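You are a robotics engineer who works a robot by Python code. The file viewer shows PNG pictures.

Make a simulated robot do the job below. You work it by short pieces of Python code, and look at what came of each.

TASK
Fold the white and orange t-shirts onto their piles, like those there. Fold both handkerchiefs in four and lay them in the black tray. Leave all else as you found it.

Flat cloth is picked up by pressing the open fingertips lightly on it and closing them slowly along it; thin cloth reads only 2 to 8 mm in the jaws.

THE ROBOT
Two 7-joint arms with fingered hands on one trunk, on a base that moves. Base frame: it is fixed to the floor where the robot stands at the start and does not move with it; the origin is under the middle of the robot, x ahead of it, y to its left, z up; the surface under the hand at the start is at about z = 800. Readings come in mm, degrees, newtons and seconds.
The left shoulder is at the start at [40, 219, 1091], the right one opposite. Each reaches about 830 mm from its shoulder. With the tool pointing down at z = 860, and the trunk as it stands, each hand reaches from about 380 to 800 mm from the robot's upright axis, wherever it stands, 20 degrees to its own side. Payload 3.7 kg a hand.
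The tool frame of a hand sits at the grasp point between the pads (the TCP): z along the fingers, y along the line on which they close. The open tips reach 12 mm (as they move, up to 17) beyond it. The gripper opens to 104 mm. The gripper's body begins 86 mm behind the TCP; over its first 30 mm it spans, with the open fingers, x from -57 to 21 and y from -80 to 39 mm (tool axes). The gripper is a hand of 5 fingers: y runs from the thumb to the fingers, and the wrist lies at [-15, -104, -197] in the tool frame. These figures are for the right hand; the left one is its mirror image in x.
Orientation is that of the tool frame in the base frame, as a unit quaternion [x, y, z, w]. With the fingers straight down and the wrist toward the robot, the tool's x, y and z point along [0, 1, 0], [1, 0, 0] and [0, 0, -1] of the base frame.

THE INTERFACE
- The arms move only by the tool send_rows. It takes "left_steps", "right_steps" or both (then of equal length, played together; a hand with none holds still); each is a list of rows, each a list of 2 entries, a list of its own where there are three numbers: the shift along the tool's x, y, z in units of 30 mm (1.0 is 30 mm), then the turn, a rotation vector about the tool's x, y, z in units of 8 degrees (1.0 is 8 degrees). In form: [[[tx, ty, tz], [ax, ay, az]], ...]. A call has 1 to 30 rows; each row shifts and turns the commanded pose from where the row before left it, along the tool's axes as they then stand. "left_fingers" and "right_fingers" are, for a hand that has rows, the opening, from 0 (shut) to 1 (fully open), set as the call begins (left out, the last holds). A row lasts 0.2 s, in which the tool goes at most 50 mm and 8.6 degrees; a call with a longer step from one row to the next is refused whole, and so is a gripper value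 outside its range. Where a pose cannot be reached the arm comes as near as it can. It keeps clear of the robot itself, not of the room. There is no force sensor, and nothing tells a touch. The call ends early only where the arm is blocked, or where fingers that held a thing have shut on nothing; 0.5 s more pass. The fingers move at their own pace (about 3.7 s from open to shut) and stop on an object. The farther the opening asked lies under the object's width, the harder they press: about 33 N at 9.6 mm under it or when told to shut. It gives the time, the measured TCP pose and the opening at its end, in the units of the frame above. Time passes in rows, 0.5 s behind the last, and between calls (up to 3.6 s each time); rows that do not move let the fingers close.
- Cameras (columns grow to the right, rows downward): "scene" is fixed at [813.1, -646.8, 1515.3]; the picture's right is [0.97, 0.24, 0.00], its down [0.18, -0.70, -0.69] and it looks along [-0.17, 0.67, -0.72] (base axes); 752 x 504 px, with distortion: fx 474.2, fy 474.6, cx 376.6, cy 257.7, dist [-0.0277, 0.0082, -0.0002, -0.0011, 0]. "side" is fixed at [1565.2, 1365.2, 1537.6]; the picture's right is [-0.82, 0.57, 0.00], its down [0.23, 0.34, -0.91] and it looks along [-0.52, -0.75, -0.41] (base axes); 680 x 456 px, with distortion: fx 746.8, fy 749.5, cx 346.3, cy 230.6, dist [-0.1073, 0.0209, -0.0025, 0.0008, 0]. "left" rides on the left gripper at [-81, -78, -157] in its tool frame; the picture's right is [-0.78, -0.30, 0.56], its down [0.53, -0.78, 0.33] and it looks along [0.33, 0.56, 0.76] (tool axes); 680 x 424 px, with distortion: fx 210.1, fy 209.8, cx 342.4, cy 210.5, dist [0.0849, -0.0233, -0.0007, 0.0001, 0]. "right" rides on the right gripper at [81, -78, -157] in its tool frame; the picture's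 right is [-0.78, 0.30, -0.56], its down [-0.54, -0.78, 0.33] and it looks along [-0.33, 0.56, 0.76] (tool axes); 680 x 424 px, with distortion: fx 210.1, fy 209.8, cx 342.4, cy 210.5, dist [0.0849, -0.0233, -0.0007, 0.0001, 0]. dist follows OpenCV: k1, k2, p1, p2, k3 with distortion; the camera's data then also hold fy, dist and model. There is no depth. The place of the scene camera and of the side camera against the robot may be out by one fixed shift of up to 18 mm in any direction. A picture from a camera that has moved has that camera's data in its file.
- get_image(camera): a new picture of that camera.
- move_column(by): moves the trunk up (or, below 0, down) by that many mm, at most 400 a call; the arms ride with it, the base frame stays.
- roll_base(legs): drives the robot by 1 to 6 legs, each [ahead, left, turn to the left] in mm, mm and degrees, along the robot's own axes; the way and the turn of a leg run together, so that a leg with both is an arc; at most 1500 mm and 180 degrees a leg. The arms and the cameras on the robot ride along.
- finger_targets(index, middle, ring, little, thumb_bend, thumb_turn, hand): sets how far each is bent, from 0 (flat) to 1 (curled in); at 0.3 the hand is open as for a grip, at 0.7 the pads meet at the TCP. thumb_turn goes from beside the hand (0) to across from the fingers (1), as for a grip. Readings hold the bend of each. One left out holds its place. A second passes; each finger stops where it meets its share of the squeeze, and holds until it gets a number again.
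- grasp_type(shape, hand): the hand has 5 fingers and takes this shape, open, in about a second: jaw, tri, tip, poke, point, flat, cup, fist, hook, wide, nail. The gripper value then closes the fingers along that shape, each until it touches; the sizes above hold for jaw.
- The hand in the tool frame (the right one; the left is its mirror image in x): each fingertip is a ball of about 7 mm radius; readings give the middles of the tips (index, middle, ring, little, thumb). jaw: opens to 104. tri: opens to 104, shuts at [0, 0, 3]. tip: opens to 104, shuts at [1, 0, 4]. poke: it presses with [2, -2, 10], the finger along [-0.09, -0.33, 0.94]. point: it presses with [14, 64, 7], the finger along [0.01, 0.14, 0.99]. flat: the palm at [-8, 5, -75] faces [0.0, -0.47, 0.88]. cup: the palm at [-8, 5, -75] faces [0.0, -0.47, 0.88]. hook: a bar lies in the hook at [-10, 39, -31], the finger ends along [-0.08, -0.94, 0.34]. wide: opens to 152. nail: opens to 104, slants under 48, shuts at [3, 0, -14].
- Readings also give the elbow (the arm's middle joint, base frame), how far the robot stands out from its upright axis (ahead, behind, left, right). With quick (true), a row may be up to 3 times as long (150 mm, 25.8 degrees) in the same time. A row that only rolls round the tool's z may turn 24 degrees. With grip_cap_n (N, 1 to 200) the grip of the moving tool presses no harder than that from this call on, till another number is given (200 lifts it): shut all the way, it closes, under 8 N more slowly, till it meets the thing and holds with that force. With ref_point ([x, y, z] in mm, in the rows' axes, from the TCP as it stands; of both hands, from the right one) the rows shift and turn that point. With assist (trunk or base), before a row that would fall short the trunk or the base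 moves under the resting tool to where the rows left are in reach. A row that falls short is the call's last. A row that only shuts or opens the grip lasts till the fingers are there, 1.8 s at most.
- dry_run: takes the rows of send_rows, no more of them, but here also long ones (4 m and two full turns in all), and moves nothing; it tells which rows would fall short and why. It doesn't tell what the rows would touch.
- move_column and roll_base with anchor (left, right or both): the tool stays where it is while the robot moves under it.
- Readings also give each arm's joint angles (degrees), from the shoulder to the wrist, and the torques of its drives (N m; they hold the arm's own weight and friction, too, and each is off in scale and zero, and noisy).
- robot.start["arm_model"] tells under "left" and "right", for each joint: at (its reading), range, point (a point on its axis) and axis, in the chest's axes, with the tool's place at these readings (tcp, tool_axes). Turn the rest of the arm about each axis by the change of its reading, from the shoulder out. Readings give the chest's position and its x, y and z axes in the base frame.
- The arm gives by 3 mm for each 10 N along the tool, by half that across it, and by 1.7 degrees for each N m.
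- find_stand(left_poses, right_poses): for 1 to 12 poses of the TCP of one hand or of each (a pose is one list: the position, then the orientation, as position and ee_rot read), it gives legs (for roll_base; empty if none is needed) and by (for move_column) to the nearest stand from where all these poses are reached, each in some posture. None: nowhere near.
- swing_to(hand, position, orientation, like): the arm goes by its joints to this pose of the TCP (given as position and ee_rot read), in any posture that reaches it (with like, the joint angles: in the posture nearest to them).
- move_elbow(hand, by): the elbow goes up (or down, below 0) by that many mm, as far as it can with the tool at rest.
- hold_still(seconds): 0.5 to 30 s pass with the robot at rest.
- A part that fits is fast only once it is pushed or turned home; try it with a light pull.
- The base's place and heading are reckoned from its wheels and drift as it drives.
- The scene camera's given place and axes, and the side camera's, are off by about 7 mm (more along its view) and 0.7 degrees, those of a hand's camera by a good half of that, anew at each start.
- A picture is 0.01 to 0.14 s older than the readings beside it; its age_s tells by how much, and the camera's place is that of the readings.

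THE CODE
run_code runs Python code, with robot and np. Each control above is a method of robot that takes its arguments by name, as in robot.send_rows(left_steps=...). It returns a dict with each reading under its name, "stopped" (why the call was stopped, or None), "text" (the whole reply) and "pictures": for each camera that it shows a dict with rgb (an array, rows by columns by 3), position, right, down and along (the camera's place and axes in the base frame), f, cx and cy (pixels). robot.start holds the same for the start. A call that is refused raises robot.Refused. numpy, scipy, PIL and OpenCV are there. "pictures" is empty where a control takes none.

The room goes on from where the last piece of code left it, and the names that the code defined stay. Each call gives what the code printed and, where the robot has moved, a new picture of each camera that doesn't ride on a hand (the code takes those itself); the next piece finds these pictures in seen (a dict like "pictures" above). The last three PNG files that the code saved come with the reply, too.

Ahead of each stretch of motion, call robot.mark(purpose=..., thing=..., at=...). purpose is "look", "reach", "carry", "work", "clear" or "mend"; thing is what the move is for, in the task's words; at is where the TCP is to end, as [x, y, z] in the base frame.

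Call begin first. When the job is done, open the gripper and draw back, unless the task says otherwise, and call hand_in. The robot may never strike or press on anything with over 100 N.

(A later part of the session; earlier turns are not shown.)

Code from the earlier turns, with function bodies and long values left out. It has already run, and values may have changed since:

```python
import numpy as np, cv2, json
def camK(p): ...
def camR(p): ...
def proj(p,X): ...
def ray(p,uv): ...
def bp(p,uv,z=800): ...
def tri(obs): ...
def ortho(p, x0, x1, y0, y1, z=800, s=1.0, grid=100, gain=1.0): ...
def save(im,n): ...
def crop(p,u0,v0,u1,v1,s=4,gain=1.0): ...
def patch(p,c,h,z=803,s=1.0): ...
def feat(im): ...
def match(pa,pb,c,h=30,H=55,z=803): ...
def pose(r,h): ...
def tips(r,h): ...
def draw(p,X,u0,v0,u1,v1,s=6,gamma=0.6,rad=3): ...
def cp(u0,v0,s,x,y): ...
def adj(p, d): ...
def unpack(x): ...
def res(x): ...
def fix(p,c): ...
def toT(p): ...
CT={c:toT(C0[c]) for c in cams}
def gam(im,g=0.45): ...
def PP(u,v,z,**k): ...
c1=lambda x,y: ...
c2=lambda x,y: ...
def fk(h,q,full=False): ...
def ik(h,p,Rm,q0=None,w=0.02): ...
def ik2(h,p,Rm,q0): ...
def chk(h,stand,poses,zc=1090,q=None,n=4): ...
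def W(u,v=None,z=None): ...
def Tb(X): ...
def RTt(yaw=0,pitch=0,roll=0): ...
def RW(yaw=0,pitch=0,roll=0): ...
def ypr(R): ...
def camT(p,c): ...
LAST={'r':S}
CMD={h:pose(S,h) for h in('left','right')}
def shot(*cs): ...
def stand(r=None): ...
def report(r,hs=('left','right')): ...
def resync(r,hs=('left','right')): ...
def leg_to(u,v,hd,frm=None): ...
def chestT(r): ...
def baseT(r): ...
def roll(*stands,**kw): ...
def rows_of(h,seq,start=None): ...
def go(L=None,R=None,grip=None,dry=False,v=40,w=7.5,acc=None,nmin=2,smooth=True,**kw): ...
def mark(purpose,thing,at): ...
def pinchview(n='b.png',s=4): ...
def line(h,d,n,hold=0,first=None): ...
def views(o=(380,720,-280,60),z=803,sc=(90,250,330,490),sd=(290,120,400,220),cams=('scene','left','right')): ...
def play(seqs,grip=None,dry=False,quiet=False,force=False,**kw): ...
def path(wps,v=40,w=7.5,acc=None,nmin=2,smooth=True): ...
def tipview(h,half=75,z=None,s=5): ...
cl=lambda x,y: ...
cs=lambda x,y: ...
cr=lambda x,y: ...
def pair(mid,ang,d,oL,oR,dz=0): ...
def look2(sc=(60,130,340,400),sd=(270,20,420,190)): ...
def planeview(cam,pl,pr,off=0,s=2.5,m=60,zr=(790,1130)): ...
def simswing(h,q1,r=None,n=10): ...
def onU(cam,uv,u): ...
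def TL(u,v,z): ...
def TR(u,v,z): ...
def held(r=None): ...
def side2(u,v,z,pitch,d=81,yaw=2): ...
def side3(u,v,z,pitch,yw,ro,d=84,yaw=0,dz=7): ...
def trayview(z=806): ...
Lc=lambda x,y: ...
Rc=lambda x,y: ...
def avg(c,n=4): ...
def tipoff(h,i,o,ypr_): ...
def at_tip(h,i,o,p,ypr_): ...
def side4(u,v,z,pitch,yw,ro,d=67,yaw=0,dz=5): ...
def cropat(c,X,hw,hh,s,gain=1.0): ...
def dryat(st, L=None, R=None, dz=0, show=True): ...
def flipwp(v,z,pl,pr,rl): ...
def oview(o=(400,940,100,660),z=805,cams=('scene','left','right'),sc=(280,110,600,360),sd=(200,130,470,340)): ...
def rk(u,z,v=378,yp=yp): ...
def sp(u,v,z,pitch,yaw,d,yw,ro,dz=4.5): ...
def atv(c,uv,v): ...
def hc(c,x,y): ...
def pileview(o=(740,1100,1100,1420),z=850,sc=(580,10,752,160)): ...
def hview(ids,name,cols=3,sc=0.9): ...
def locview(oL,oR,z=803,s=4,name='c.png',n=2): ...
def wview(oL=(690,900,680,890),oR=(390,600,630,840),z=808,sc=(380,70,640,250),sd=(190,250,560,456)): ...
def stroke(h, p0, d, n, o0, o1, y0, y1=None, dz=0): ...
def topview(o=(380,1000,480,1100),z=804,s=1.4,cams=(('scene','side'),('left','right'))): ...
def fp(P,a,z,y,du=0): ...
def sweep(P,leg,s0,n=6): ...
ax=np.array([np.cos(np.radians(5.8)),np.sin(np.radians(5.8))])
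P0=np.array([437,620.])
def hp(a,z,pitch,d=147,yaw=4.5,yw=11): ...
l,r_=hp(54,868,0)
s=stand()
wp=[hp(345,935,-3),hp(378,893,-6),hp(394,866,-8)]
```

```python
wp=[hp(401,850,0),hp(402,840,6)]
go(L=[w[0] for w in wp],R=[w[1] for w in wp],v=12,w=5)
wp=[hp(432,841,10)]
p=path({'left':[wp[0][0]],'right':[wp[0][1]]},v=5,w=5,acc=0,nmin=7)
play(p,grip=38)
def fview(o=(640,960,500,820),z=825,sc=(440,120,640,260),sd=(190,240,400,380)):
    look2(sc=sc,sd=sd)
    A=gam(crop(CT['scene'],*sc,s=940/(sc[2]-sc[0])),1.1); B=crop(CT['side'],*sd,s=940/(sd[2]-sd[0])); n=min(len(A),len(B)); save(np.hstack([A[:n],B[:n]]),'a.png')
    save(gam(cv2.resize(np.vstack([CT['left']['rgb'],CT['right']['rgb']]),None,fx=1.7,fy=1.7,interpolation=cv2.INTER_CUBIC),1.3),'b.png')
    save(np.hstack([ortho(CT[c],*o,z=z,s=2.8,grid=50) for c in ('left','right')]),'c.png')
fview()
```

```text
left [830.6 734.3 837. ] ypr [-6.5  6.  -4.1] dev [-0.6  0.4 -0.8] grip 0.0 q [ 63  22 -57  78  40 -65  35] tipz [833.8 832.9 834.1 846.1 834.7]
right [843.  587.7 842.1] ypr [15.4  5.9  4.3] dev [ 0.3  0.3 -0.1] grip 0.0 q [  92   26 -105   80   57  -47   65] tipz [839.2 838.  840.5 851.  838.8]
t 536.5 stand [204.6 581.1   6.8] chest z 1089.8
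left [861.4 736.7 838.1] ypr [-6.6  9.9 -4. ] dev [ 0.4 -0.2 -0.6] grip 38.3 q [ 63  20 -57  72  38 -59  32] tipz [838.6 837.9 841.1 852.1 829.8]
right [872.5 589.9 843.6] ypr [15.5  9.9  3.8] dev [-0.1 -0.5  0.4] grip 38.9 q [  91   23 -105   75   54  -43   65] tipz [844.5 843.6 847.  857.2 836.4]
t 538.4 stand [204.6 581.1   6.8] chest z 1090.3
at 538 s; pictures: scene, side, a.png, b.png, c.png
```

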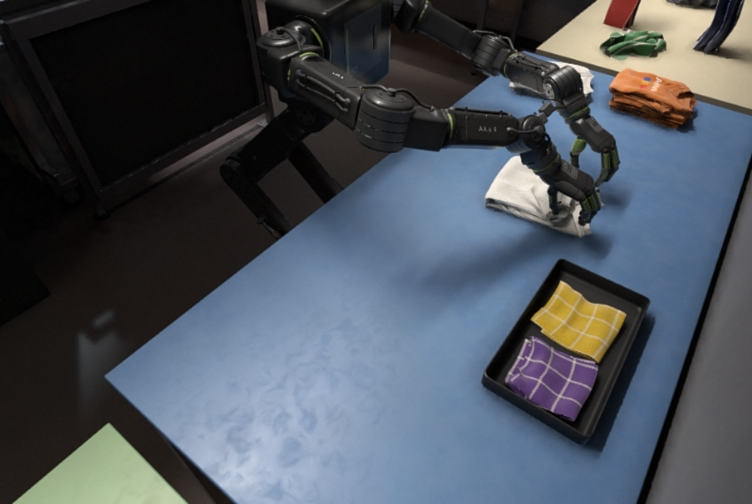

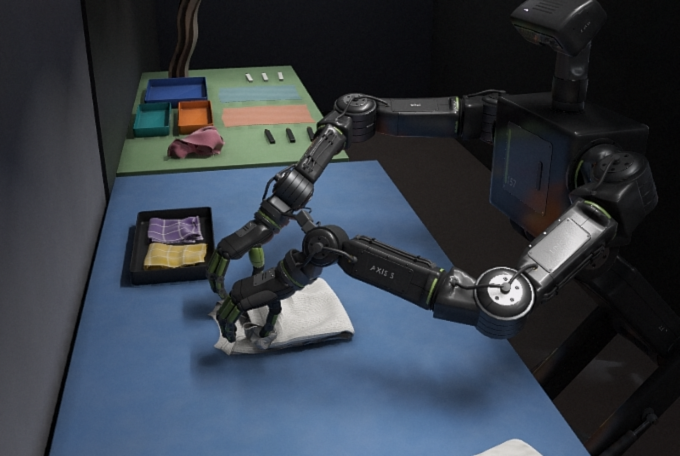

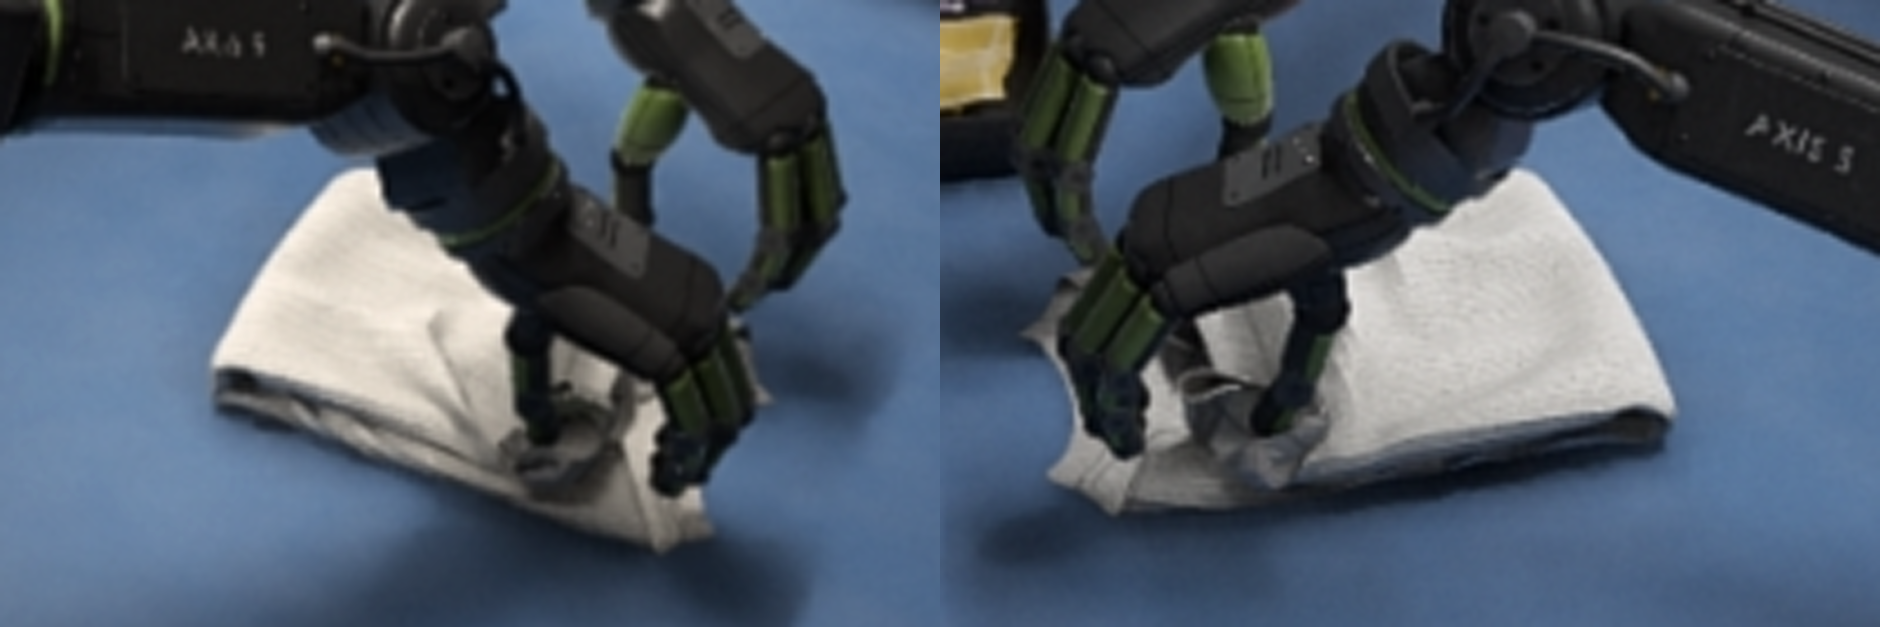

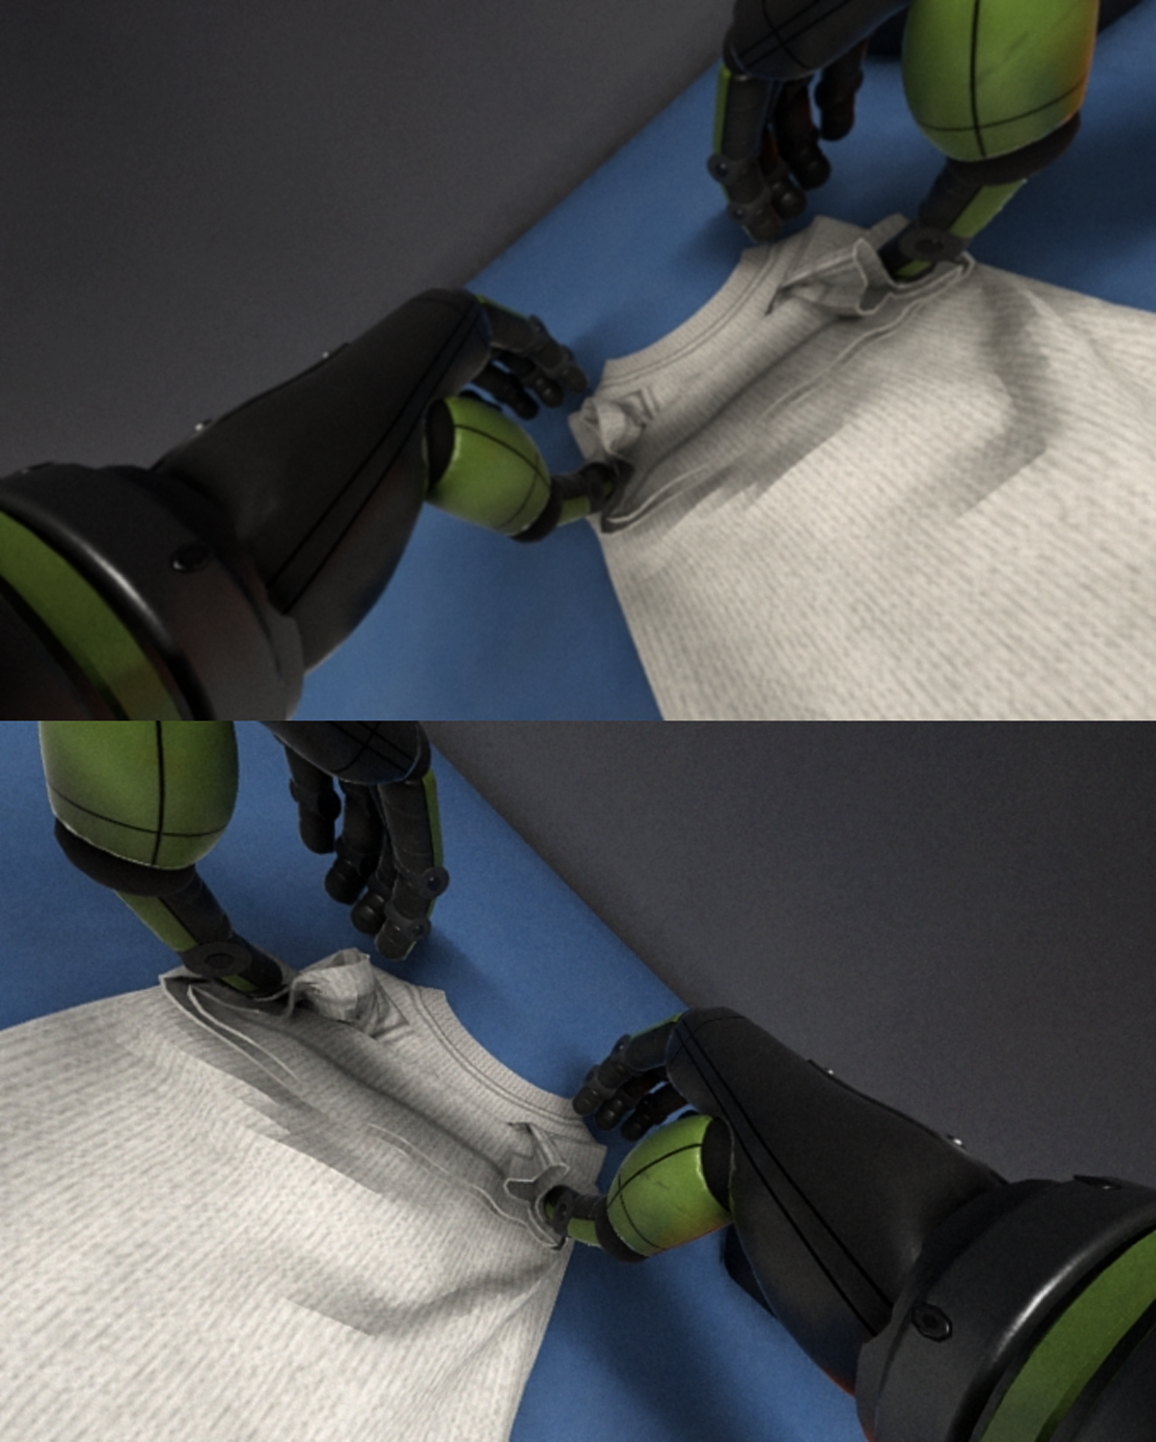

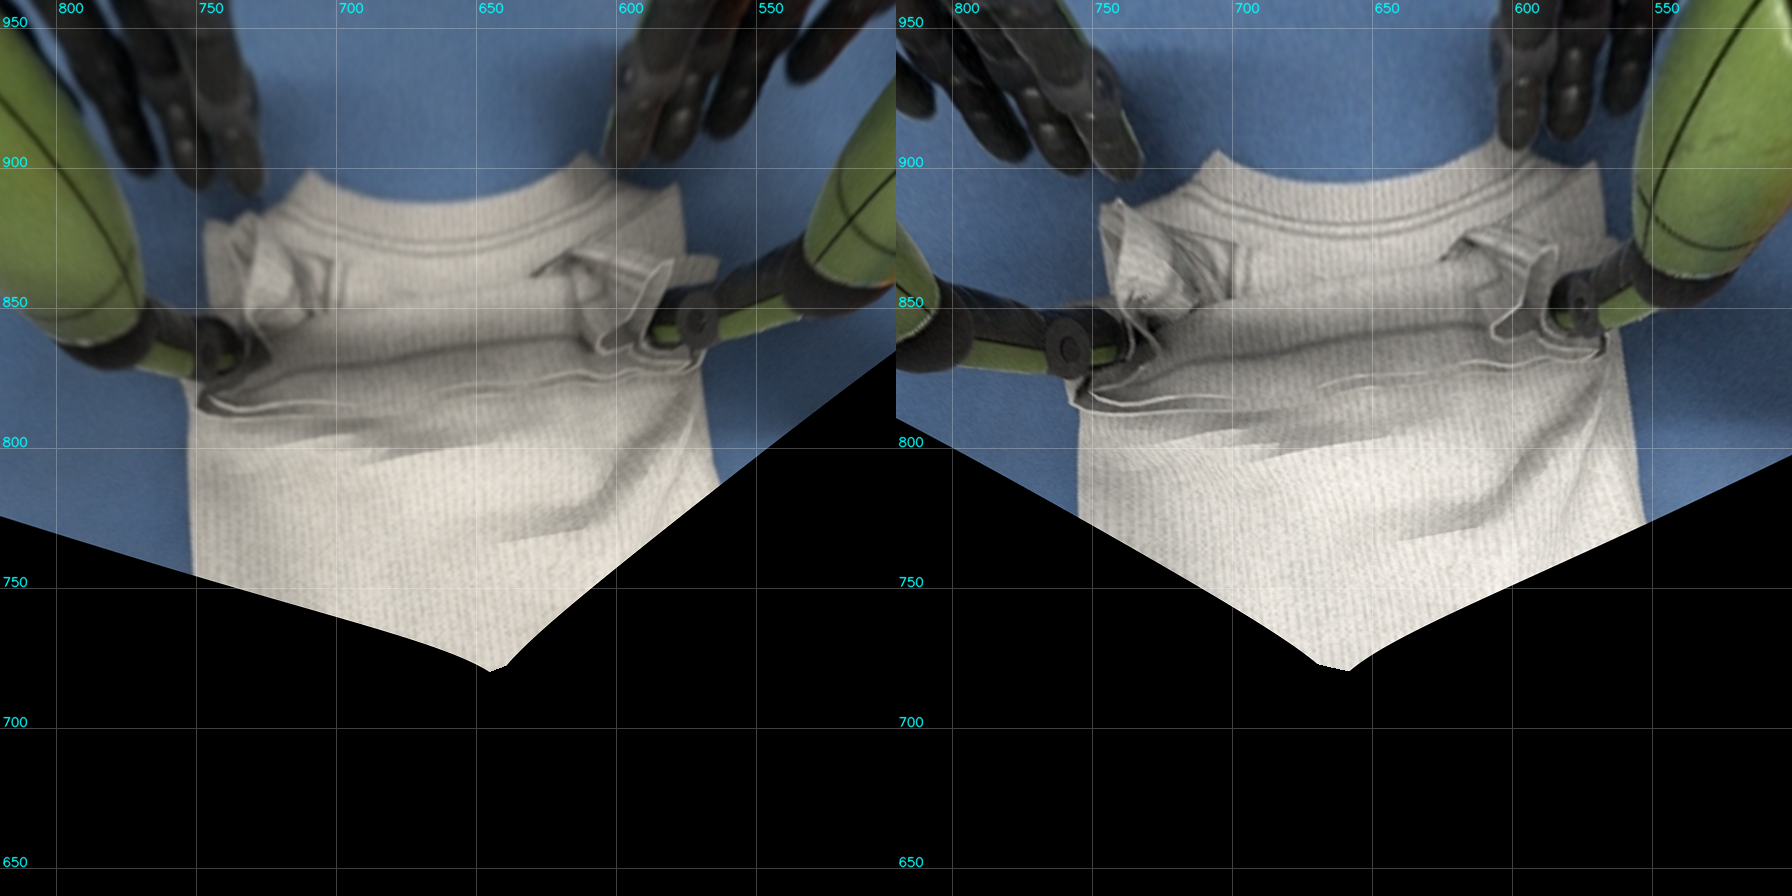

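```python
mark('work','white t-shirt',(840,660,820))
yL,yR=5.8-5,5.8+5
TL=np.array([781,730,812.]); TR=np.array([795,584,817.5])
def thumb_pose(h,T,o,zf,yaw,ro):
    # pose with the thumb tip at T and the index tip at height zf
    best=min(np.arange(-20,35,0.1),key=lambda p:abs((T[2]+(tipoff(h,0,o,(yaw,p,ro))-tipoff(h,4,o,(yaw,p,ro)))[2])-zf))
    return at_tip(h,4,o,T,(yaw,best,ro))
a=thumb_pose('left',TL,30,822,yL,-6.5); b=thumb_pose('right',TR,30,829,yR,6.5)
print(np.round(a,1),np.round(b,1))
def camgap(a,b):
    pa=np.array(a[:3])+RTt(*a[3:]).apply([-81,-78,-157]); pb=np.array(b[:3])+RTt(*b[3:]).apply([81,-78,-157]); return np.round(np.linalg.norm(pa-pb),1)
print(camgap(a,b))
up=lambda x,d,du=0:(x[0]+du,x[1]+du*0.1,x[2]+d)+tuple(x[3:])
l=tuple(Tb(CMD['left'][0]))+tuple(ypr(CMD['left'][1])); r_=tuple(Tb(CMD['right'][0]))+tuple(ypr(CMD['right'][1]))
print(camgap(l,r_))
go(L=[up(l,18,-3),up(a,34,8),up(a,16),a],R=[up(r_,18,-3),up(b,34,8),up(b,16),b],v=16,w=4,grip=30)
fview()
```

```text
[801.7 730.6 819.9   0.8  14.3  -6.5] [815.1 587.5 826.2  10.8  16.3   6.5]
39.9
50.1
left [801.2 730.3 822. ] ypr [ 0.7 14.3 -6.5] dev [-0.5 -0.3  2.1] grip 29.3 q [ 54  27 -58  93  24 -64  52] tipz [824.3 822.6 825.1 835.4 813.1]
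right [814.8 587.1 829.3] ypr [10.9 16.4  6.3] dev [-0.2 -0.4  3.1] grip 31.6 q [  87   30 -104   95   30  -53   90] tipz [831.6 830.1 832.5 842.3 821.5]
t 540.6 stand [204.5 581.    6.8] chest z 1088.3
at 541 s; pictures: scene, side, a.png, b.png, c.png
```

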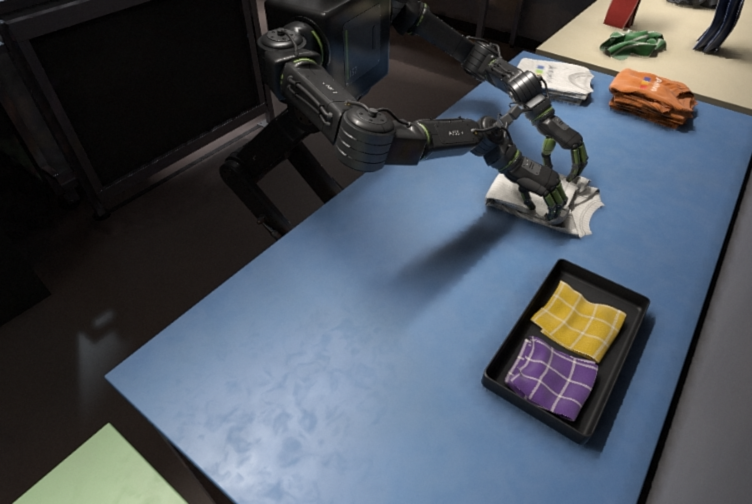

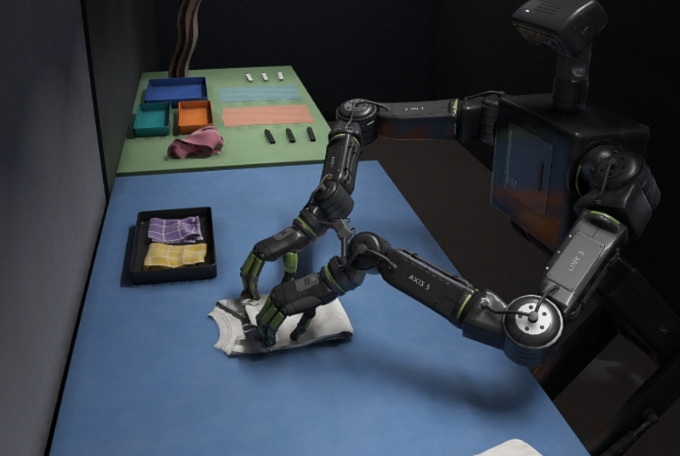

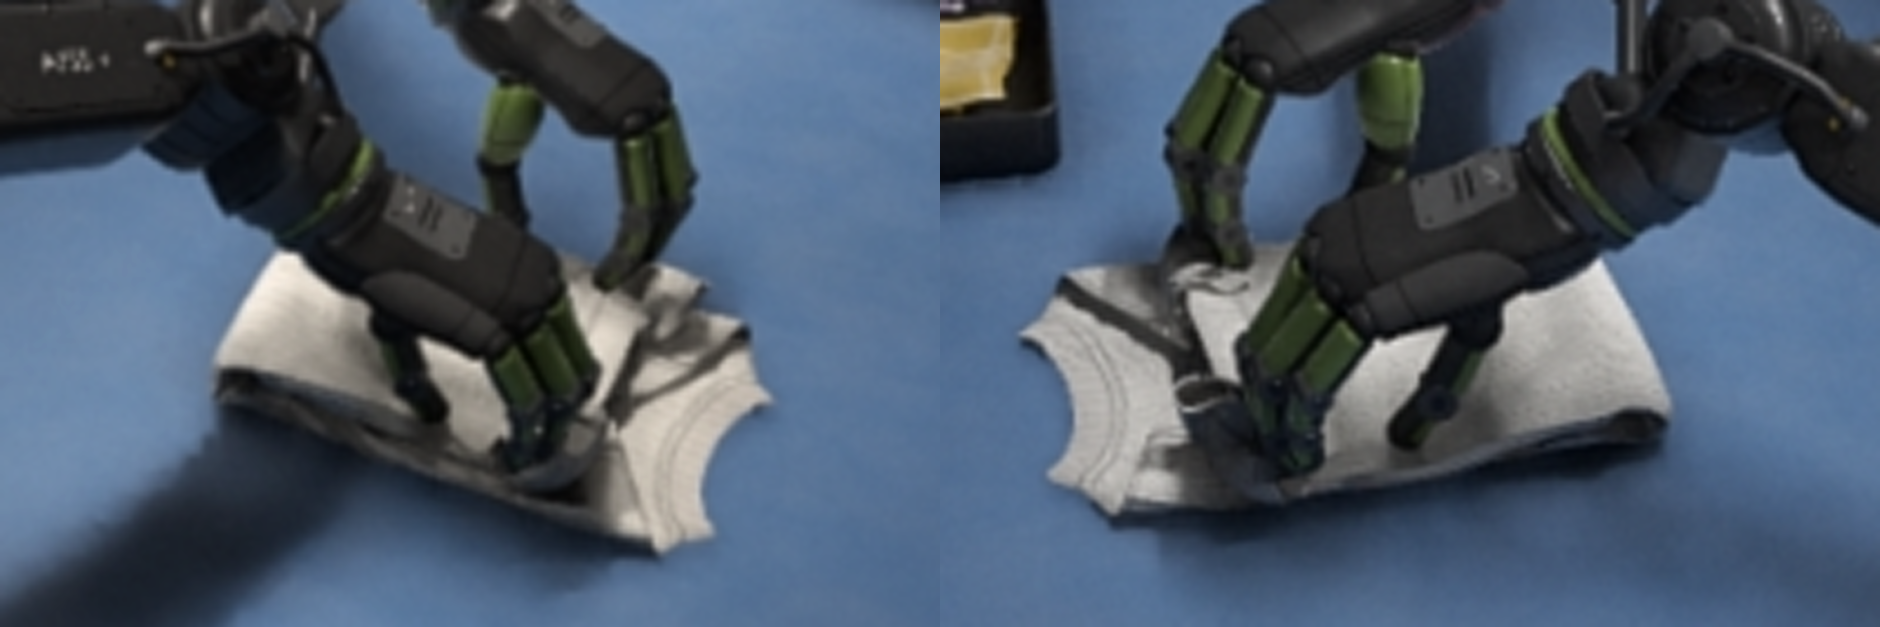

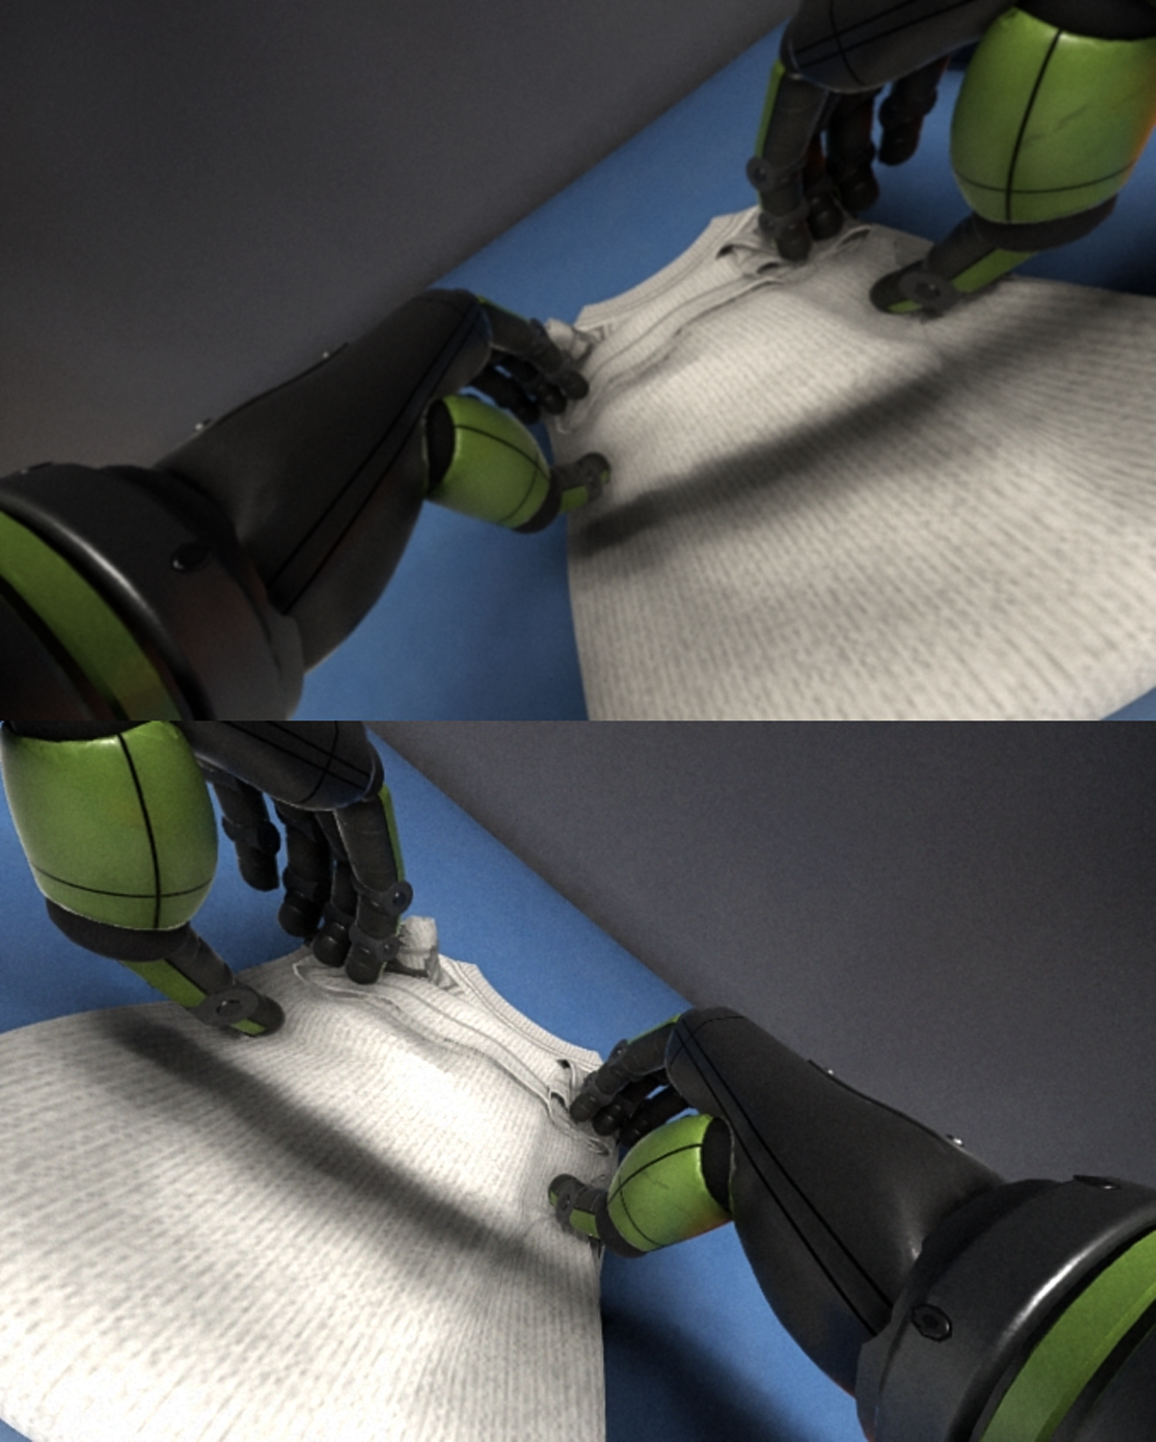

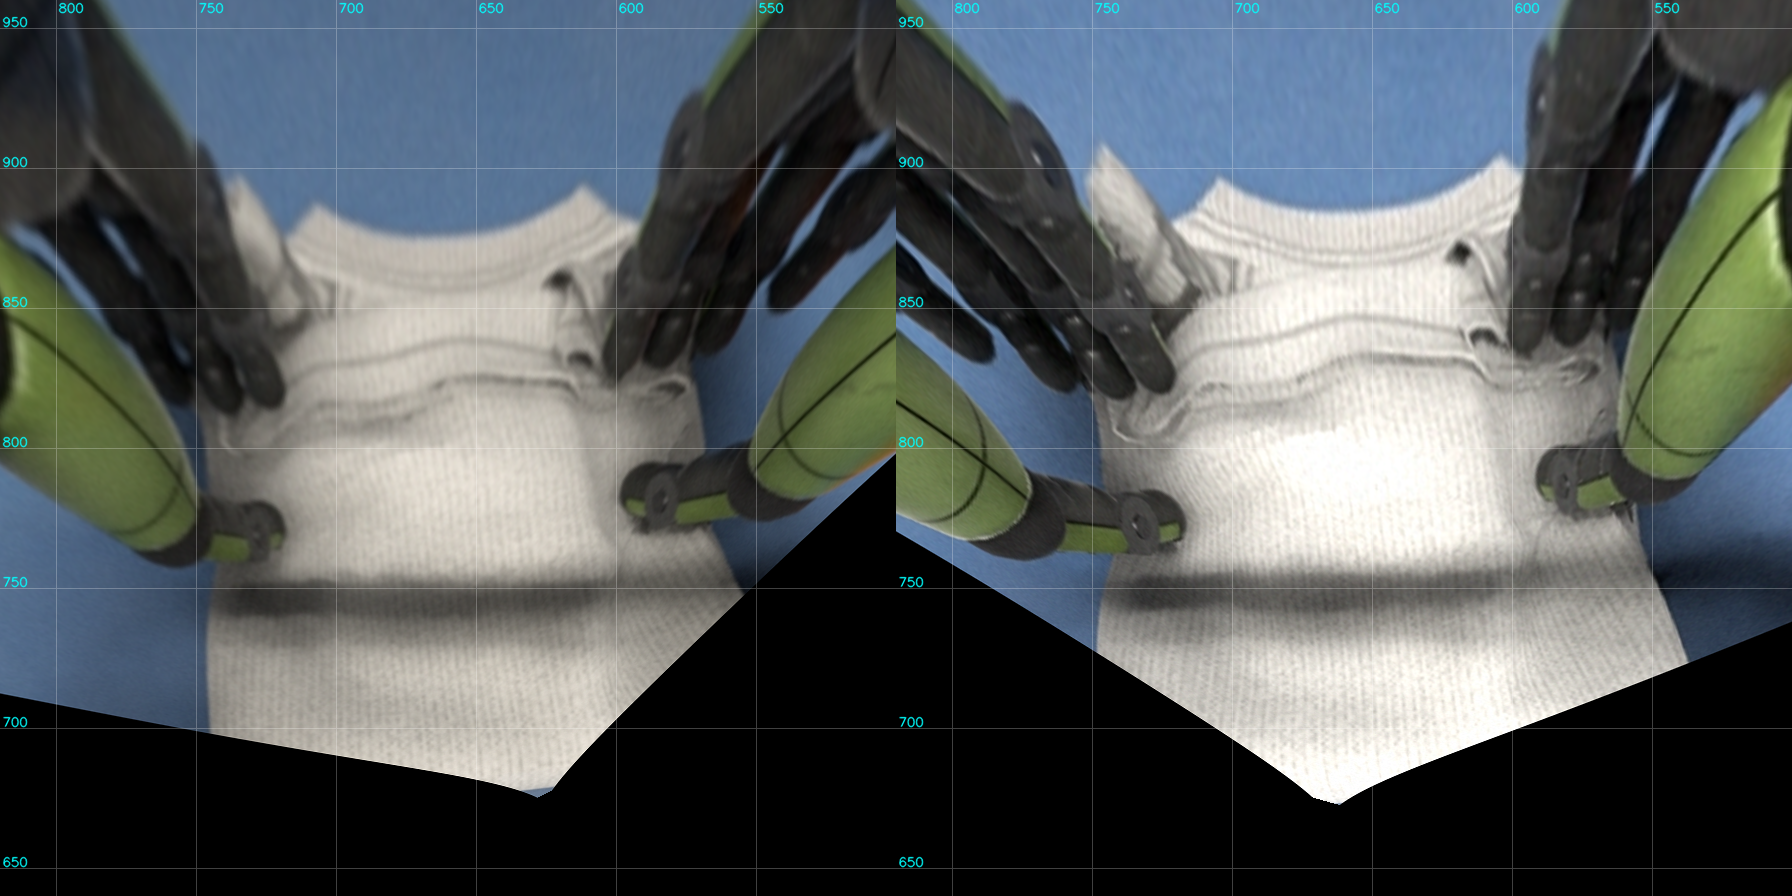

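```python
def spread(o0,o1,zL,zR,TL,TR,hold=1):
    n=int(np.ceil((o1-o0)/5.6)); S={'left':[],'right':[]}
    for i in range(n):
        f=(i+1)/n; o=o0+(o1-o0)*f
        for h,T,z,y,ro in (('left',TL,zL,yL,-6.5),('right',TR,zR,yR,6.5)):
            x=thumb_pose(h,T,o,z[0]+(z[1]-z[0])*f,y,ro); S[h].append((W(np.array(x[:3])),RW(*x[3:])))
    for h in S: S[h]+=[S[h][-1]]*hold
    return S
TR[2]=818.5
play(spread(30,72,(822,820),(829,826),TL,TR),grip=72)
fview()
```

```text
left [823.7 731.  819.6] ypr [ 0.6  5.9 -6.5] dev [0.2 0.1 0.6] grip 38.6 q [ 59  22 -57  80  34 -66  45] tipz [818.2 816.9 818.2 829.1 813.4]
right [837.4 591.2 826.5] ypr [10.8  5.7  6.3] dev [ 0.6 -0.5  1.2] grip 30.4 q [  89   25 -105   81   52  -49   74] tipz [826.2 824.7 824.9 835.5 821.2]
t 542.9 stand [204.6 581.1   6.8] chest z 1093.7
at 543 s; pictures: scene, side, a.png, b.png, c.png
```

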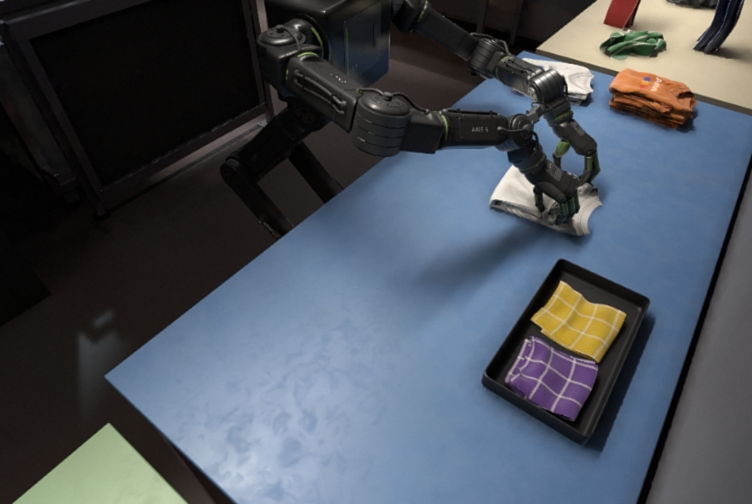

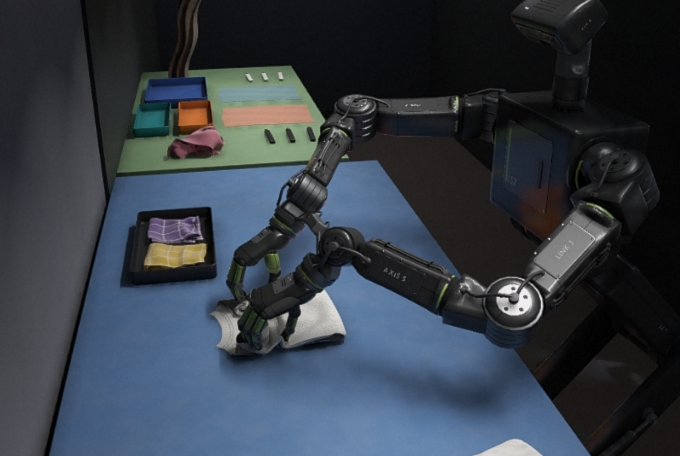

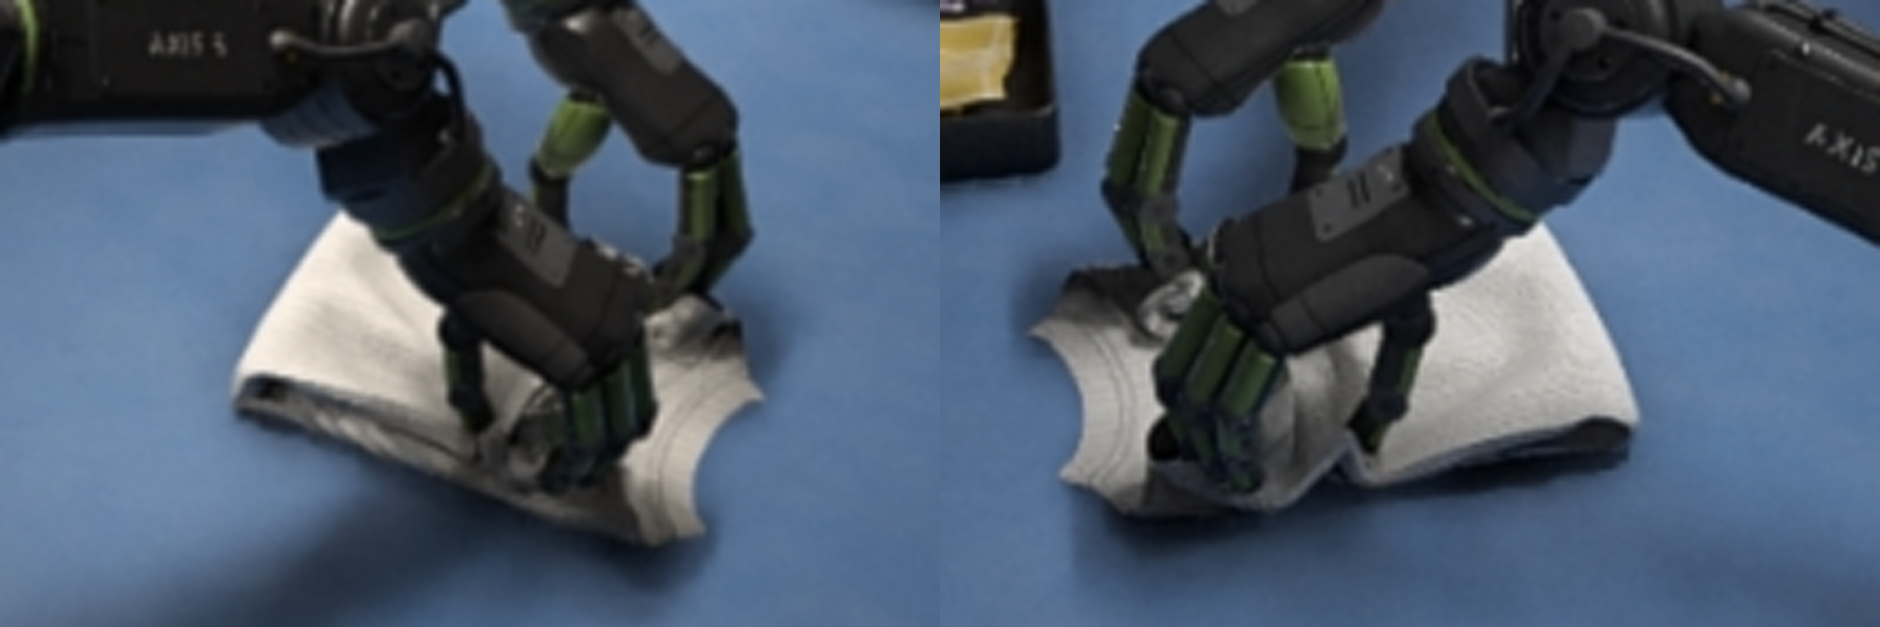

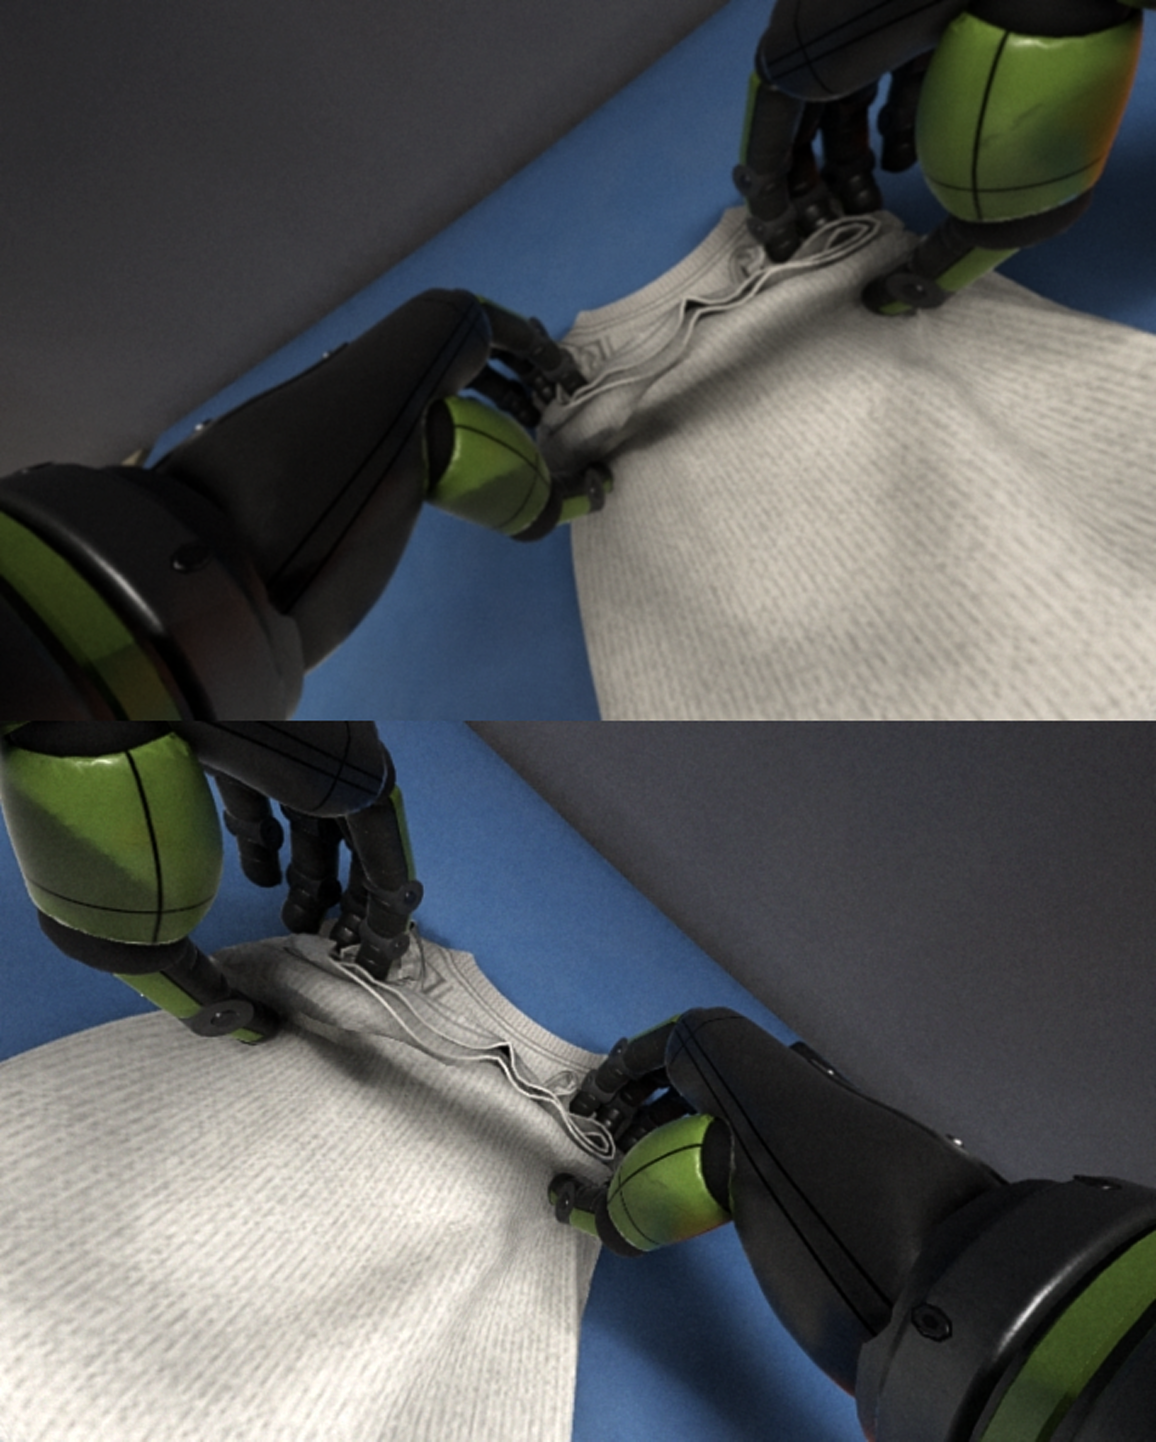

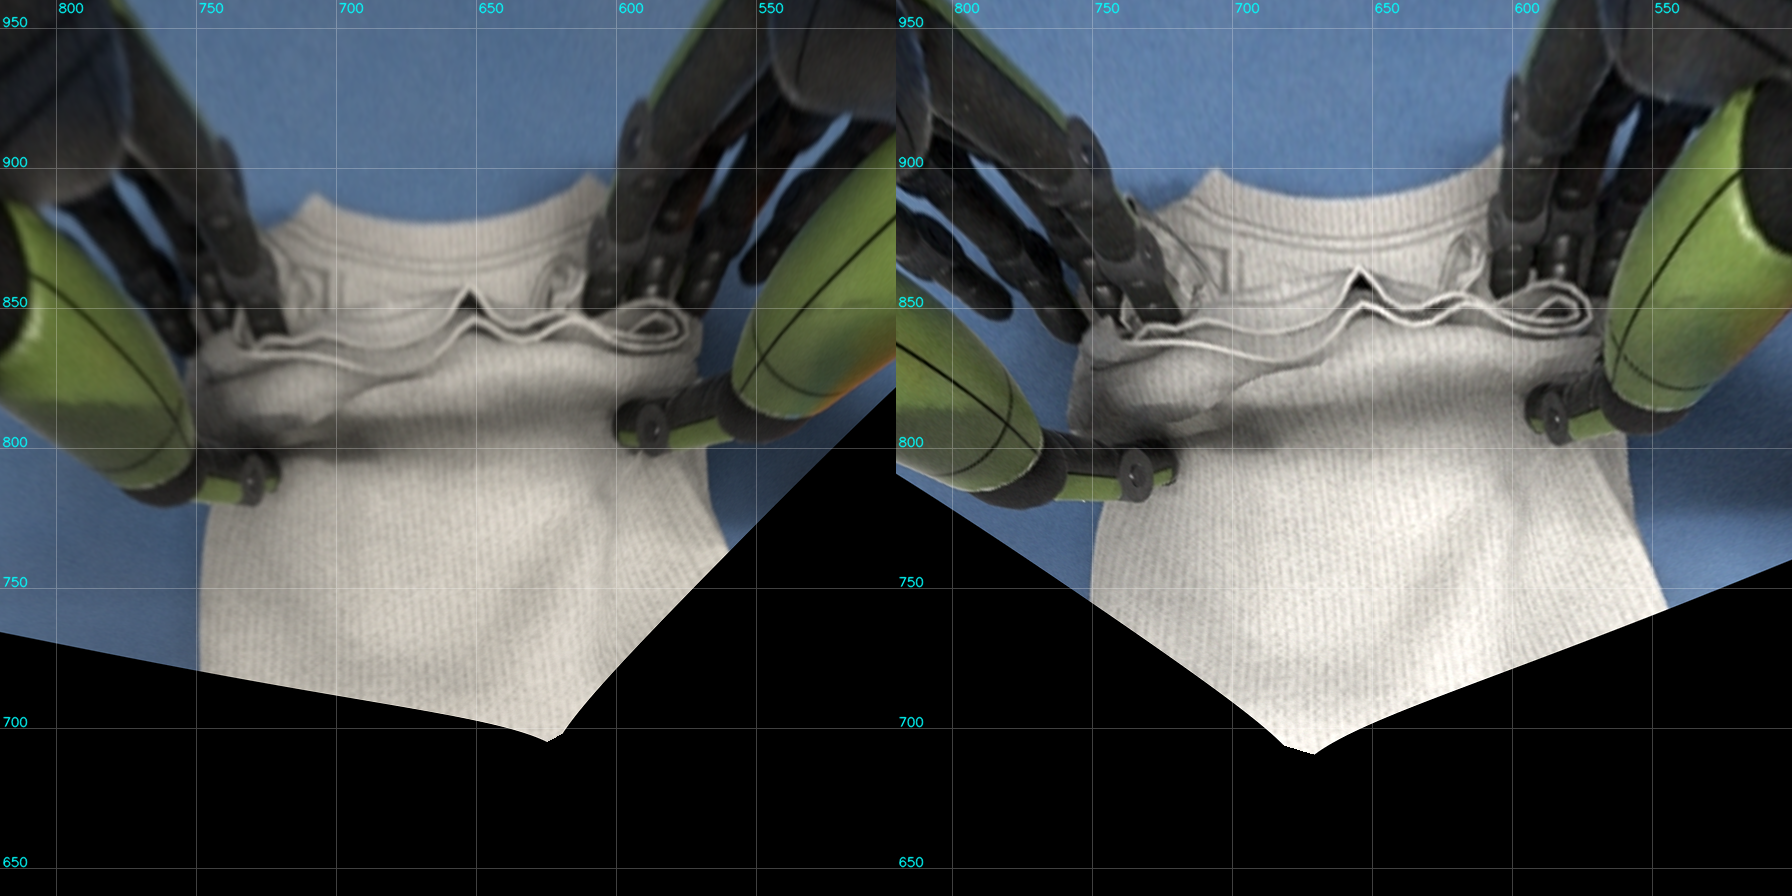

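```python
r=LAST['r']; held()
for h in ('left','right'):
    print(h,r[h+'_bend'],np.array([Tb(t) for t in tips(r,h)]).round(1).tolist())
print(r['text'][:1500])
avg('scene',4); avg('side',4)
A=crop(CT['scene'],470,150,620,250,s=10); B=crop(CT['side'],205,275,355,375,s=10)
save(np.vstack([gam(A,0.7),gam(B,0.6)])[:1900],'a.png')
```

```text
left [[-5.8, 22.9, 4.5], [11.2, 27.2, 4.3], [-0.3, -26.5, 3.6]]
right [[6.0, 23.2, 3.3], [-11.2, 20.2, 2.6], [1.3, -22.8, 3.2]]
left [0.58, 0.54, 0.6, 0.6, 0.54, 1.0] [[847.0, 725.0, 818.2], [851.2, 741.9, 816.9], [845.3, 757.9, 818.2], [845.7, 775.6, 829.1], [797.8, 730.0, 813.4]]
right [0.57, 0.61, 0.63, 0.62, 0.58, 1.0] [[859.2, 601.8, 826.2], [859.6, 584.4, 824.7], [859.9, 567.2, 824.9], [863.5, 552.2, 835.5], [815.1, 588.6, 821.2]]
clock: 542.9
left_position: [1041.4, 358.3, 819.6]
left_ee_rot: [0.828, 0.555, -0.018, 0.074]
left_grip_width: 38.6
left_shape: jaw
left_bend: [0.58, 0.54, 0.6, 0.6, 0.54, 1.0]
left_fingertips: [[-5.8, 22.9, 4.5], [11.2, 27.2, 4.3], [26.9, 21.6, 0.6], [43.3, 23.3, -12.1], [-0.3, -26.5, 3.6]]
left_joint angles: [59.3, 21.8, -57.3, 80.3, 33.8, -66.2, 44.8]
left_joint torques: [23.37, 1.68, 3.61, 3.58, -0.49, 0.64, -0.21]
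left_elbow: [789.9, 687.0, 950.0]
right_position: [1000.3, 224.0, 826.5]
right_ee_rot: [0.772, 0.631, 0.074, 0.004]
right_grip_width: 30.4
right_shape: jaw
right_bend: [0.57, 0.61, 0.63, 0.62, 0.58, 1.0]
right_fingertips: [[6.0, 23.2, 3.3], [-11.2, 20.2, 2.6], [-28.0, 17.3, 0.3], [-42.2, 19.1, -11.8], [1.3, -22.8, 3.2]]
right_joint angles: [89.4, 24.9, -104.8, 81.0, 52.1, -48.7, 73.5]
right_joint torques: [15.43, 0.0, 4.62, -1.3, -0.57, 0.12, -0.09]
right_elbow: [639.9, 47.0, 1086.0]
left joints allow a turn about the tool's z of: [90.0, -90.0]
right joints allow a turn about the tool's z of: [90.0, -30.0]
trunk travel left (down, up): [-328.0, 144.0]
robot x, y, heading: [412.2, 457.8, -15.8]
stands out: [700.0, 380.0, 400.0, 410.0]
chest position: [412.1, 461.2, 1093.7]
chest axes: [[0.9615, -0.2748, -0.0023], [0.2748, 0.9615, 0.0], [0.0023, -0.0006, 1.0]]
at 543 s; pictures: a.png
```

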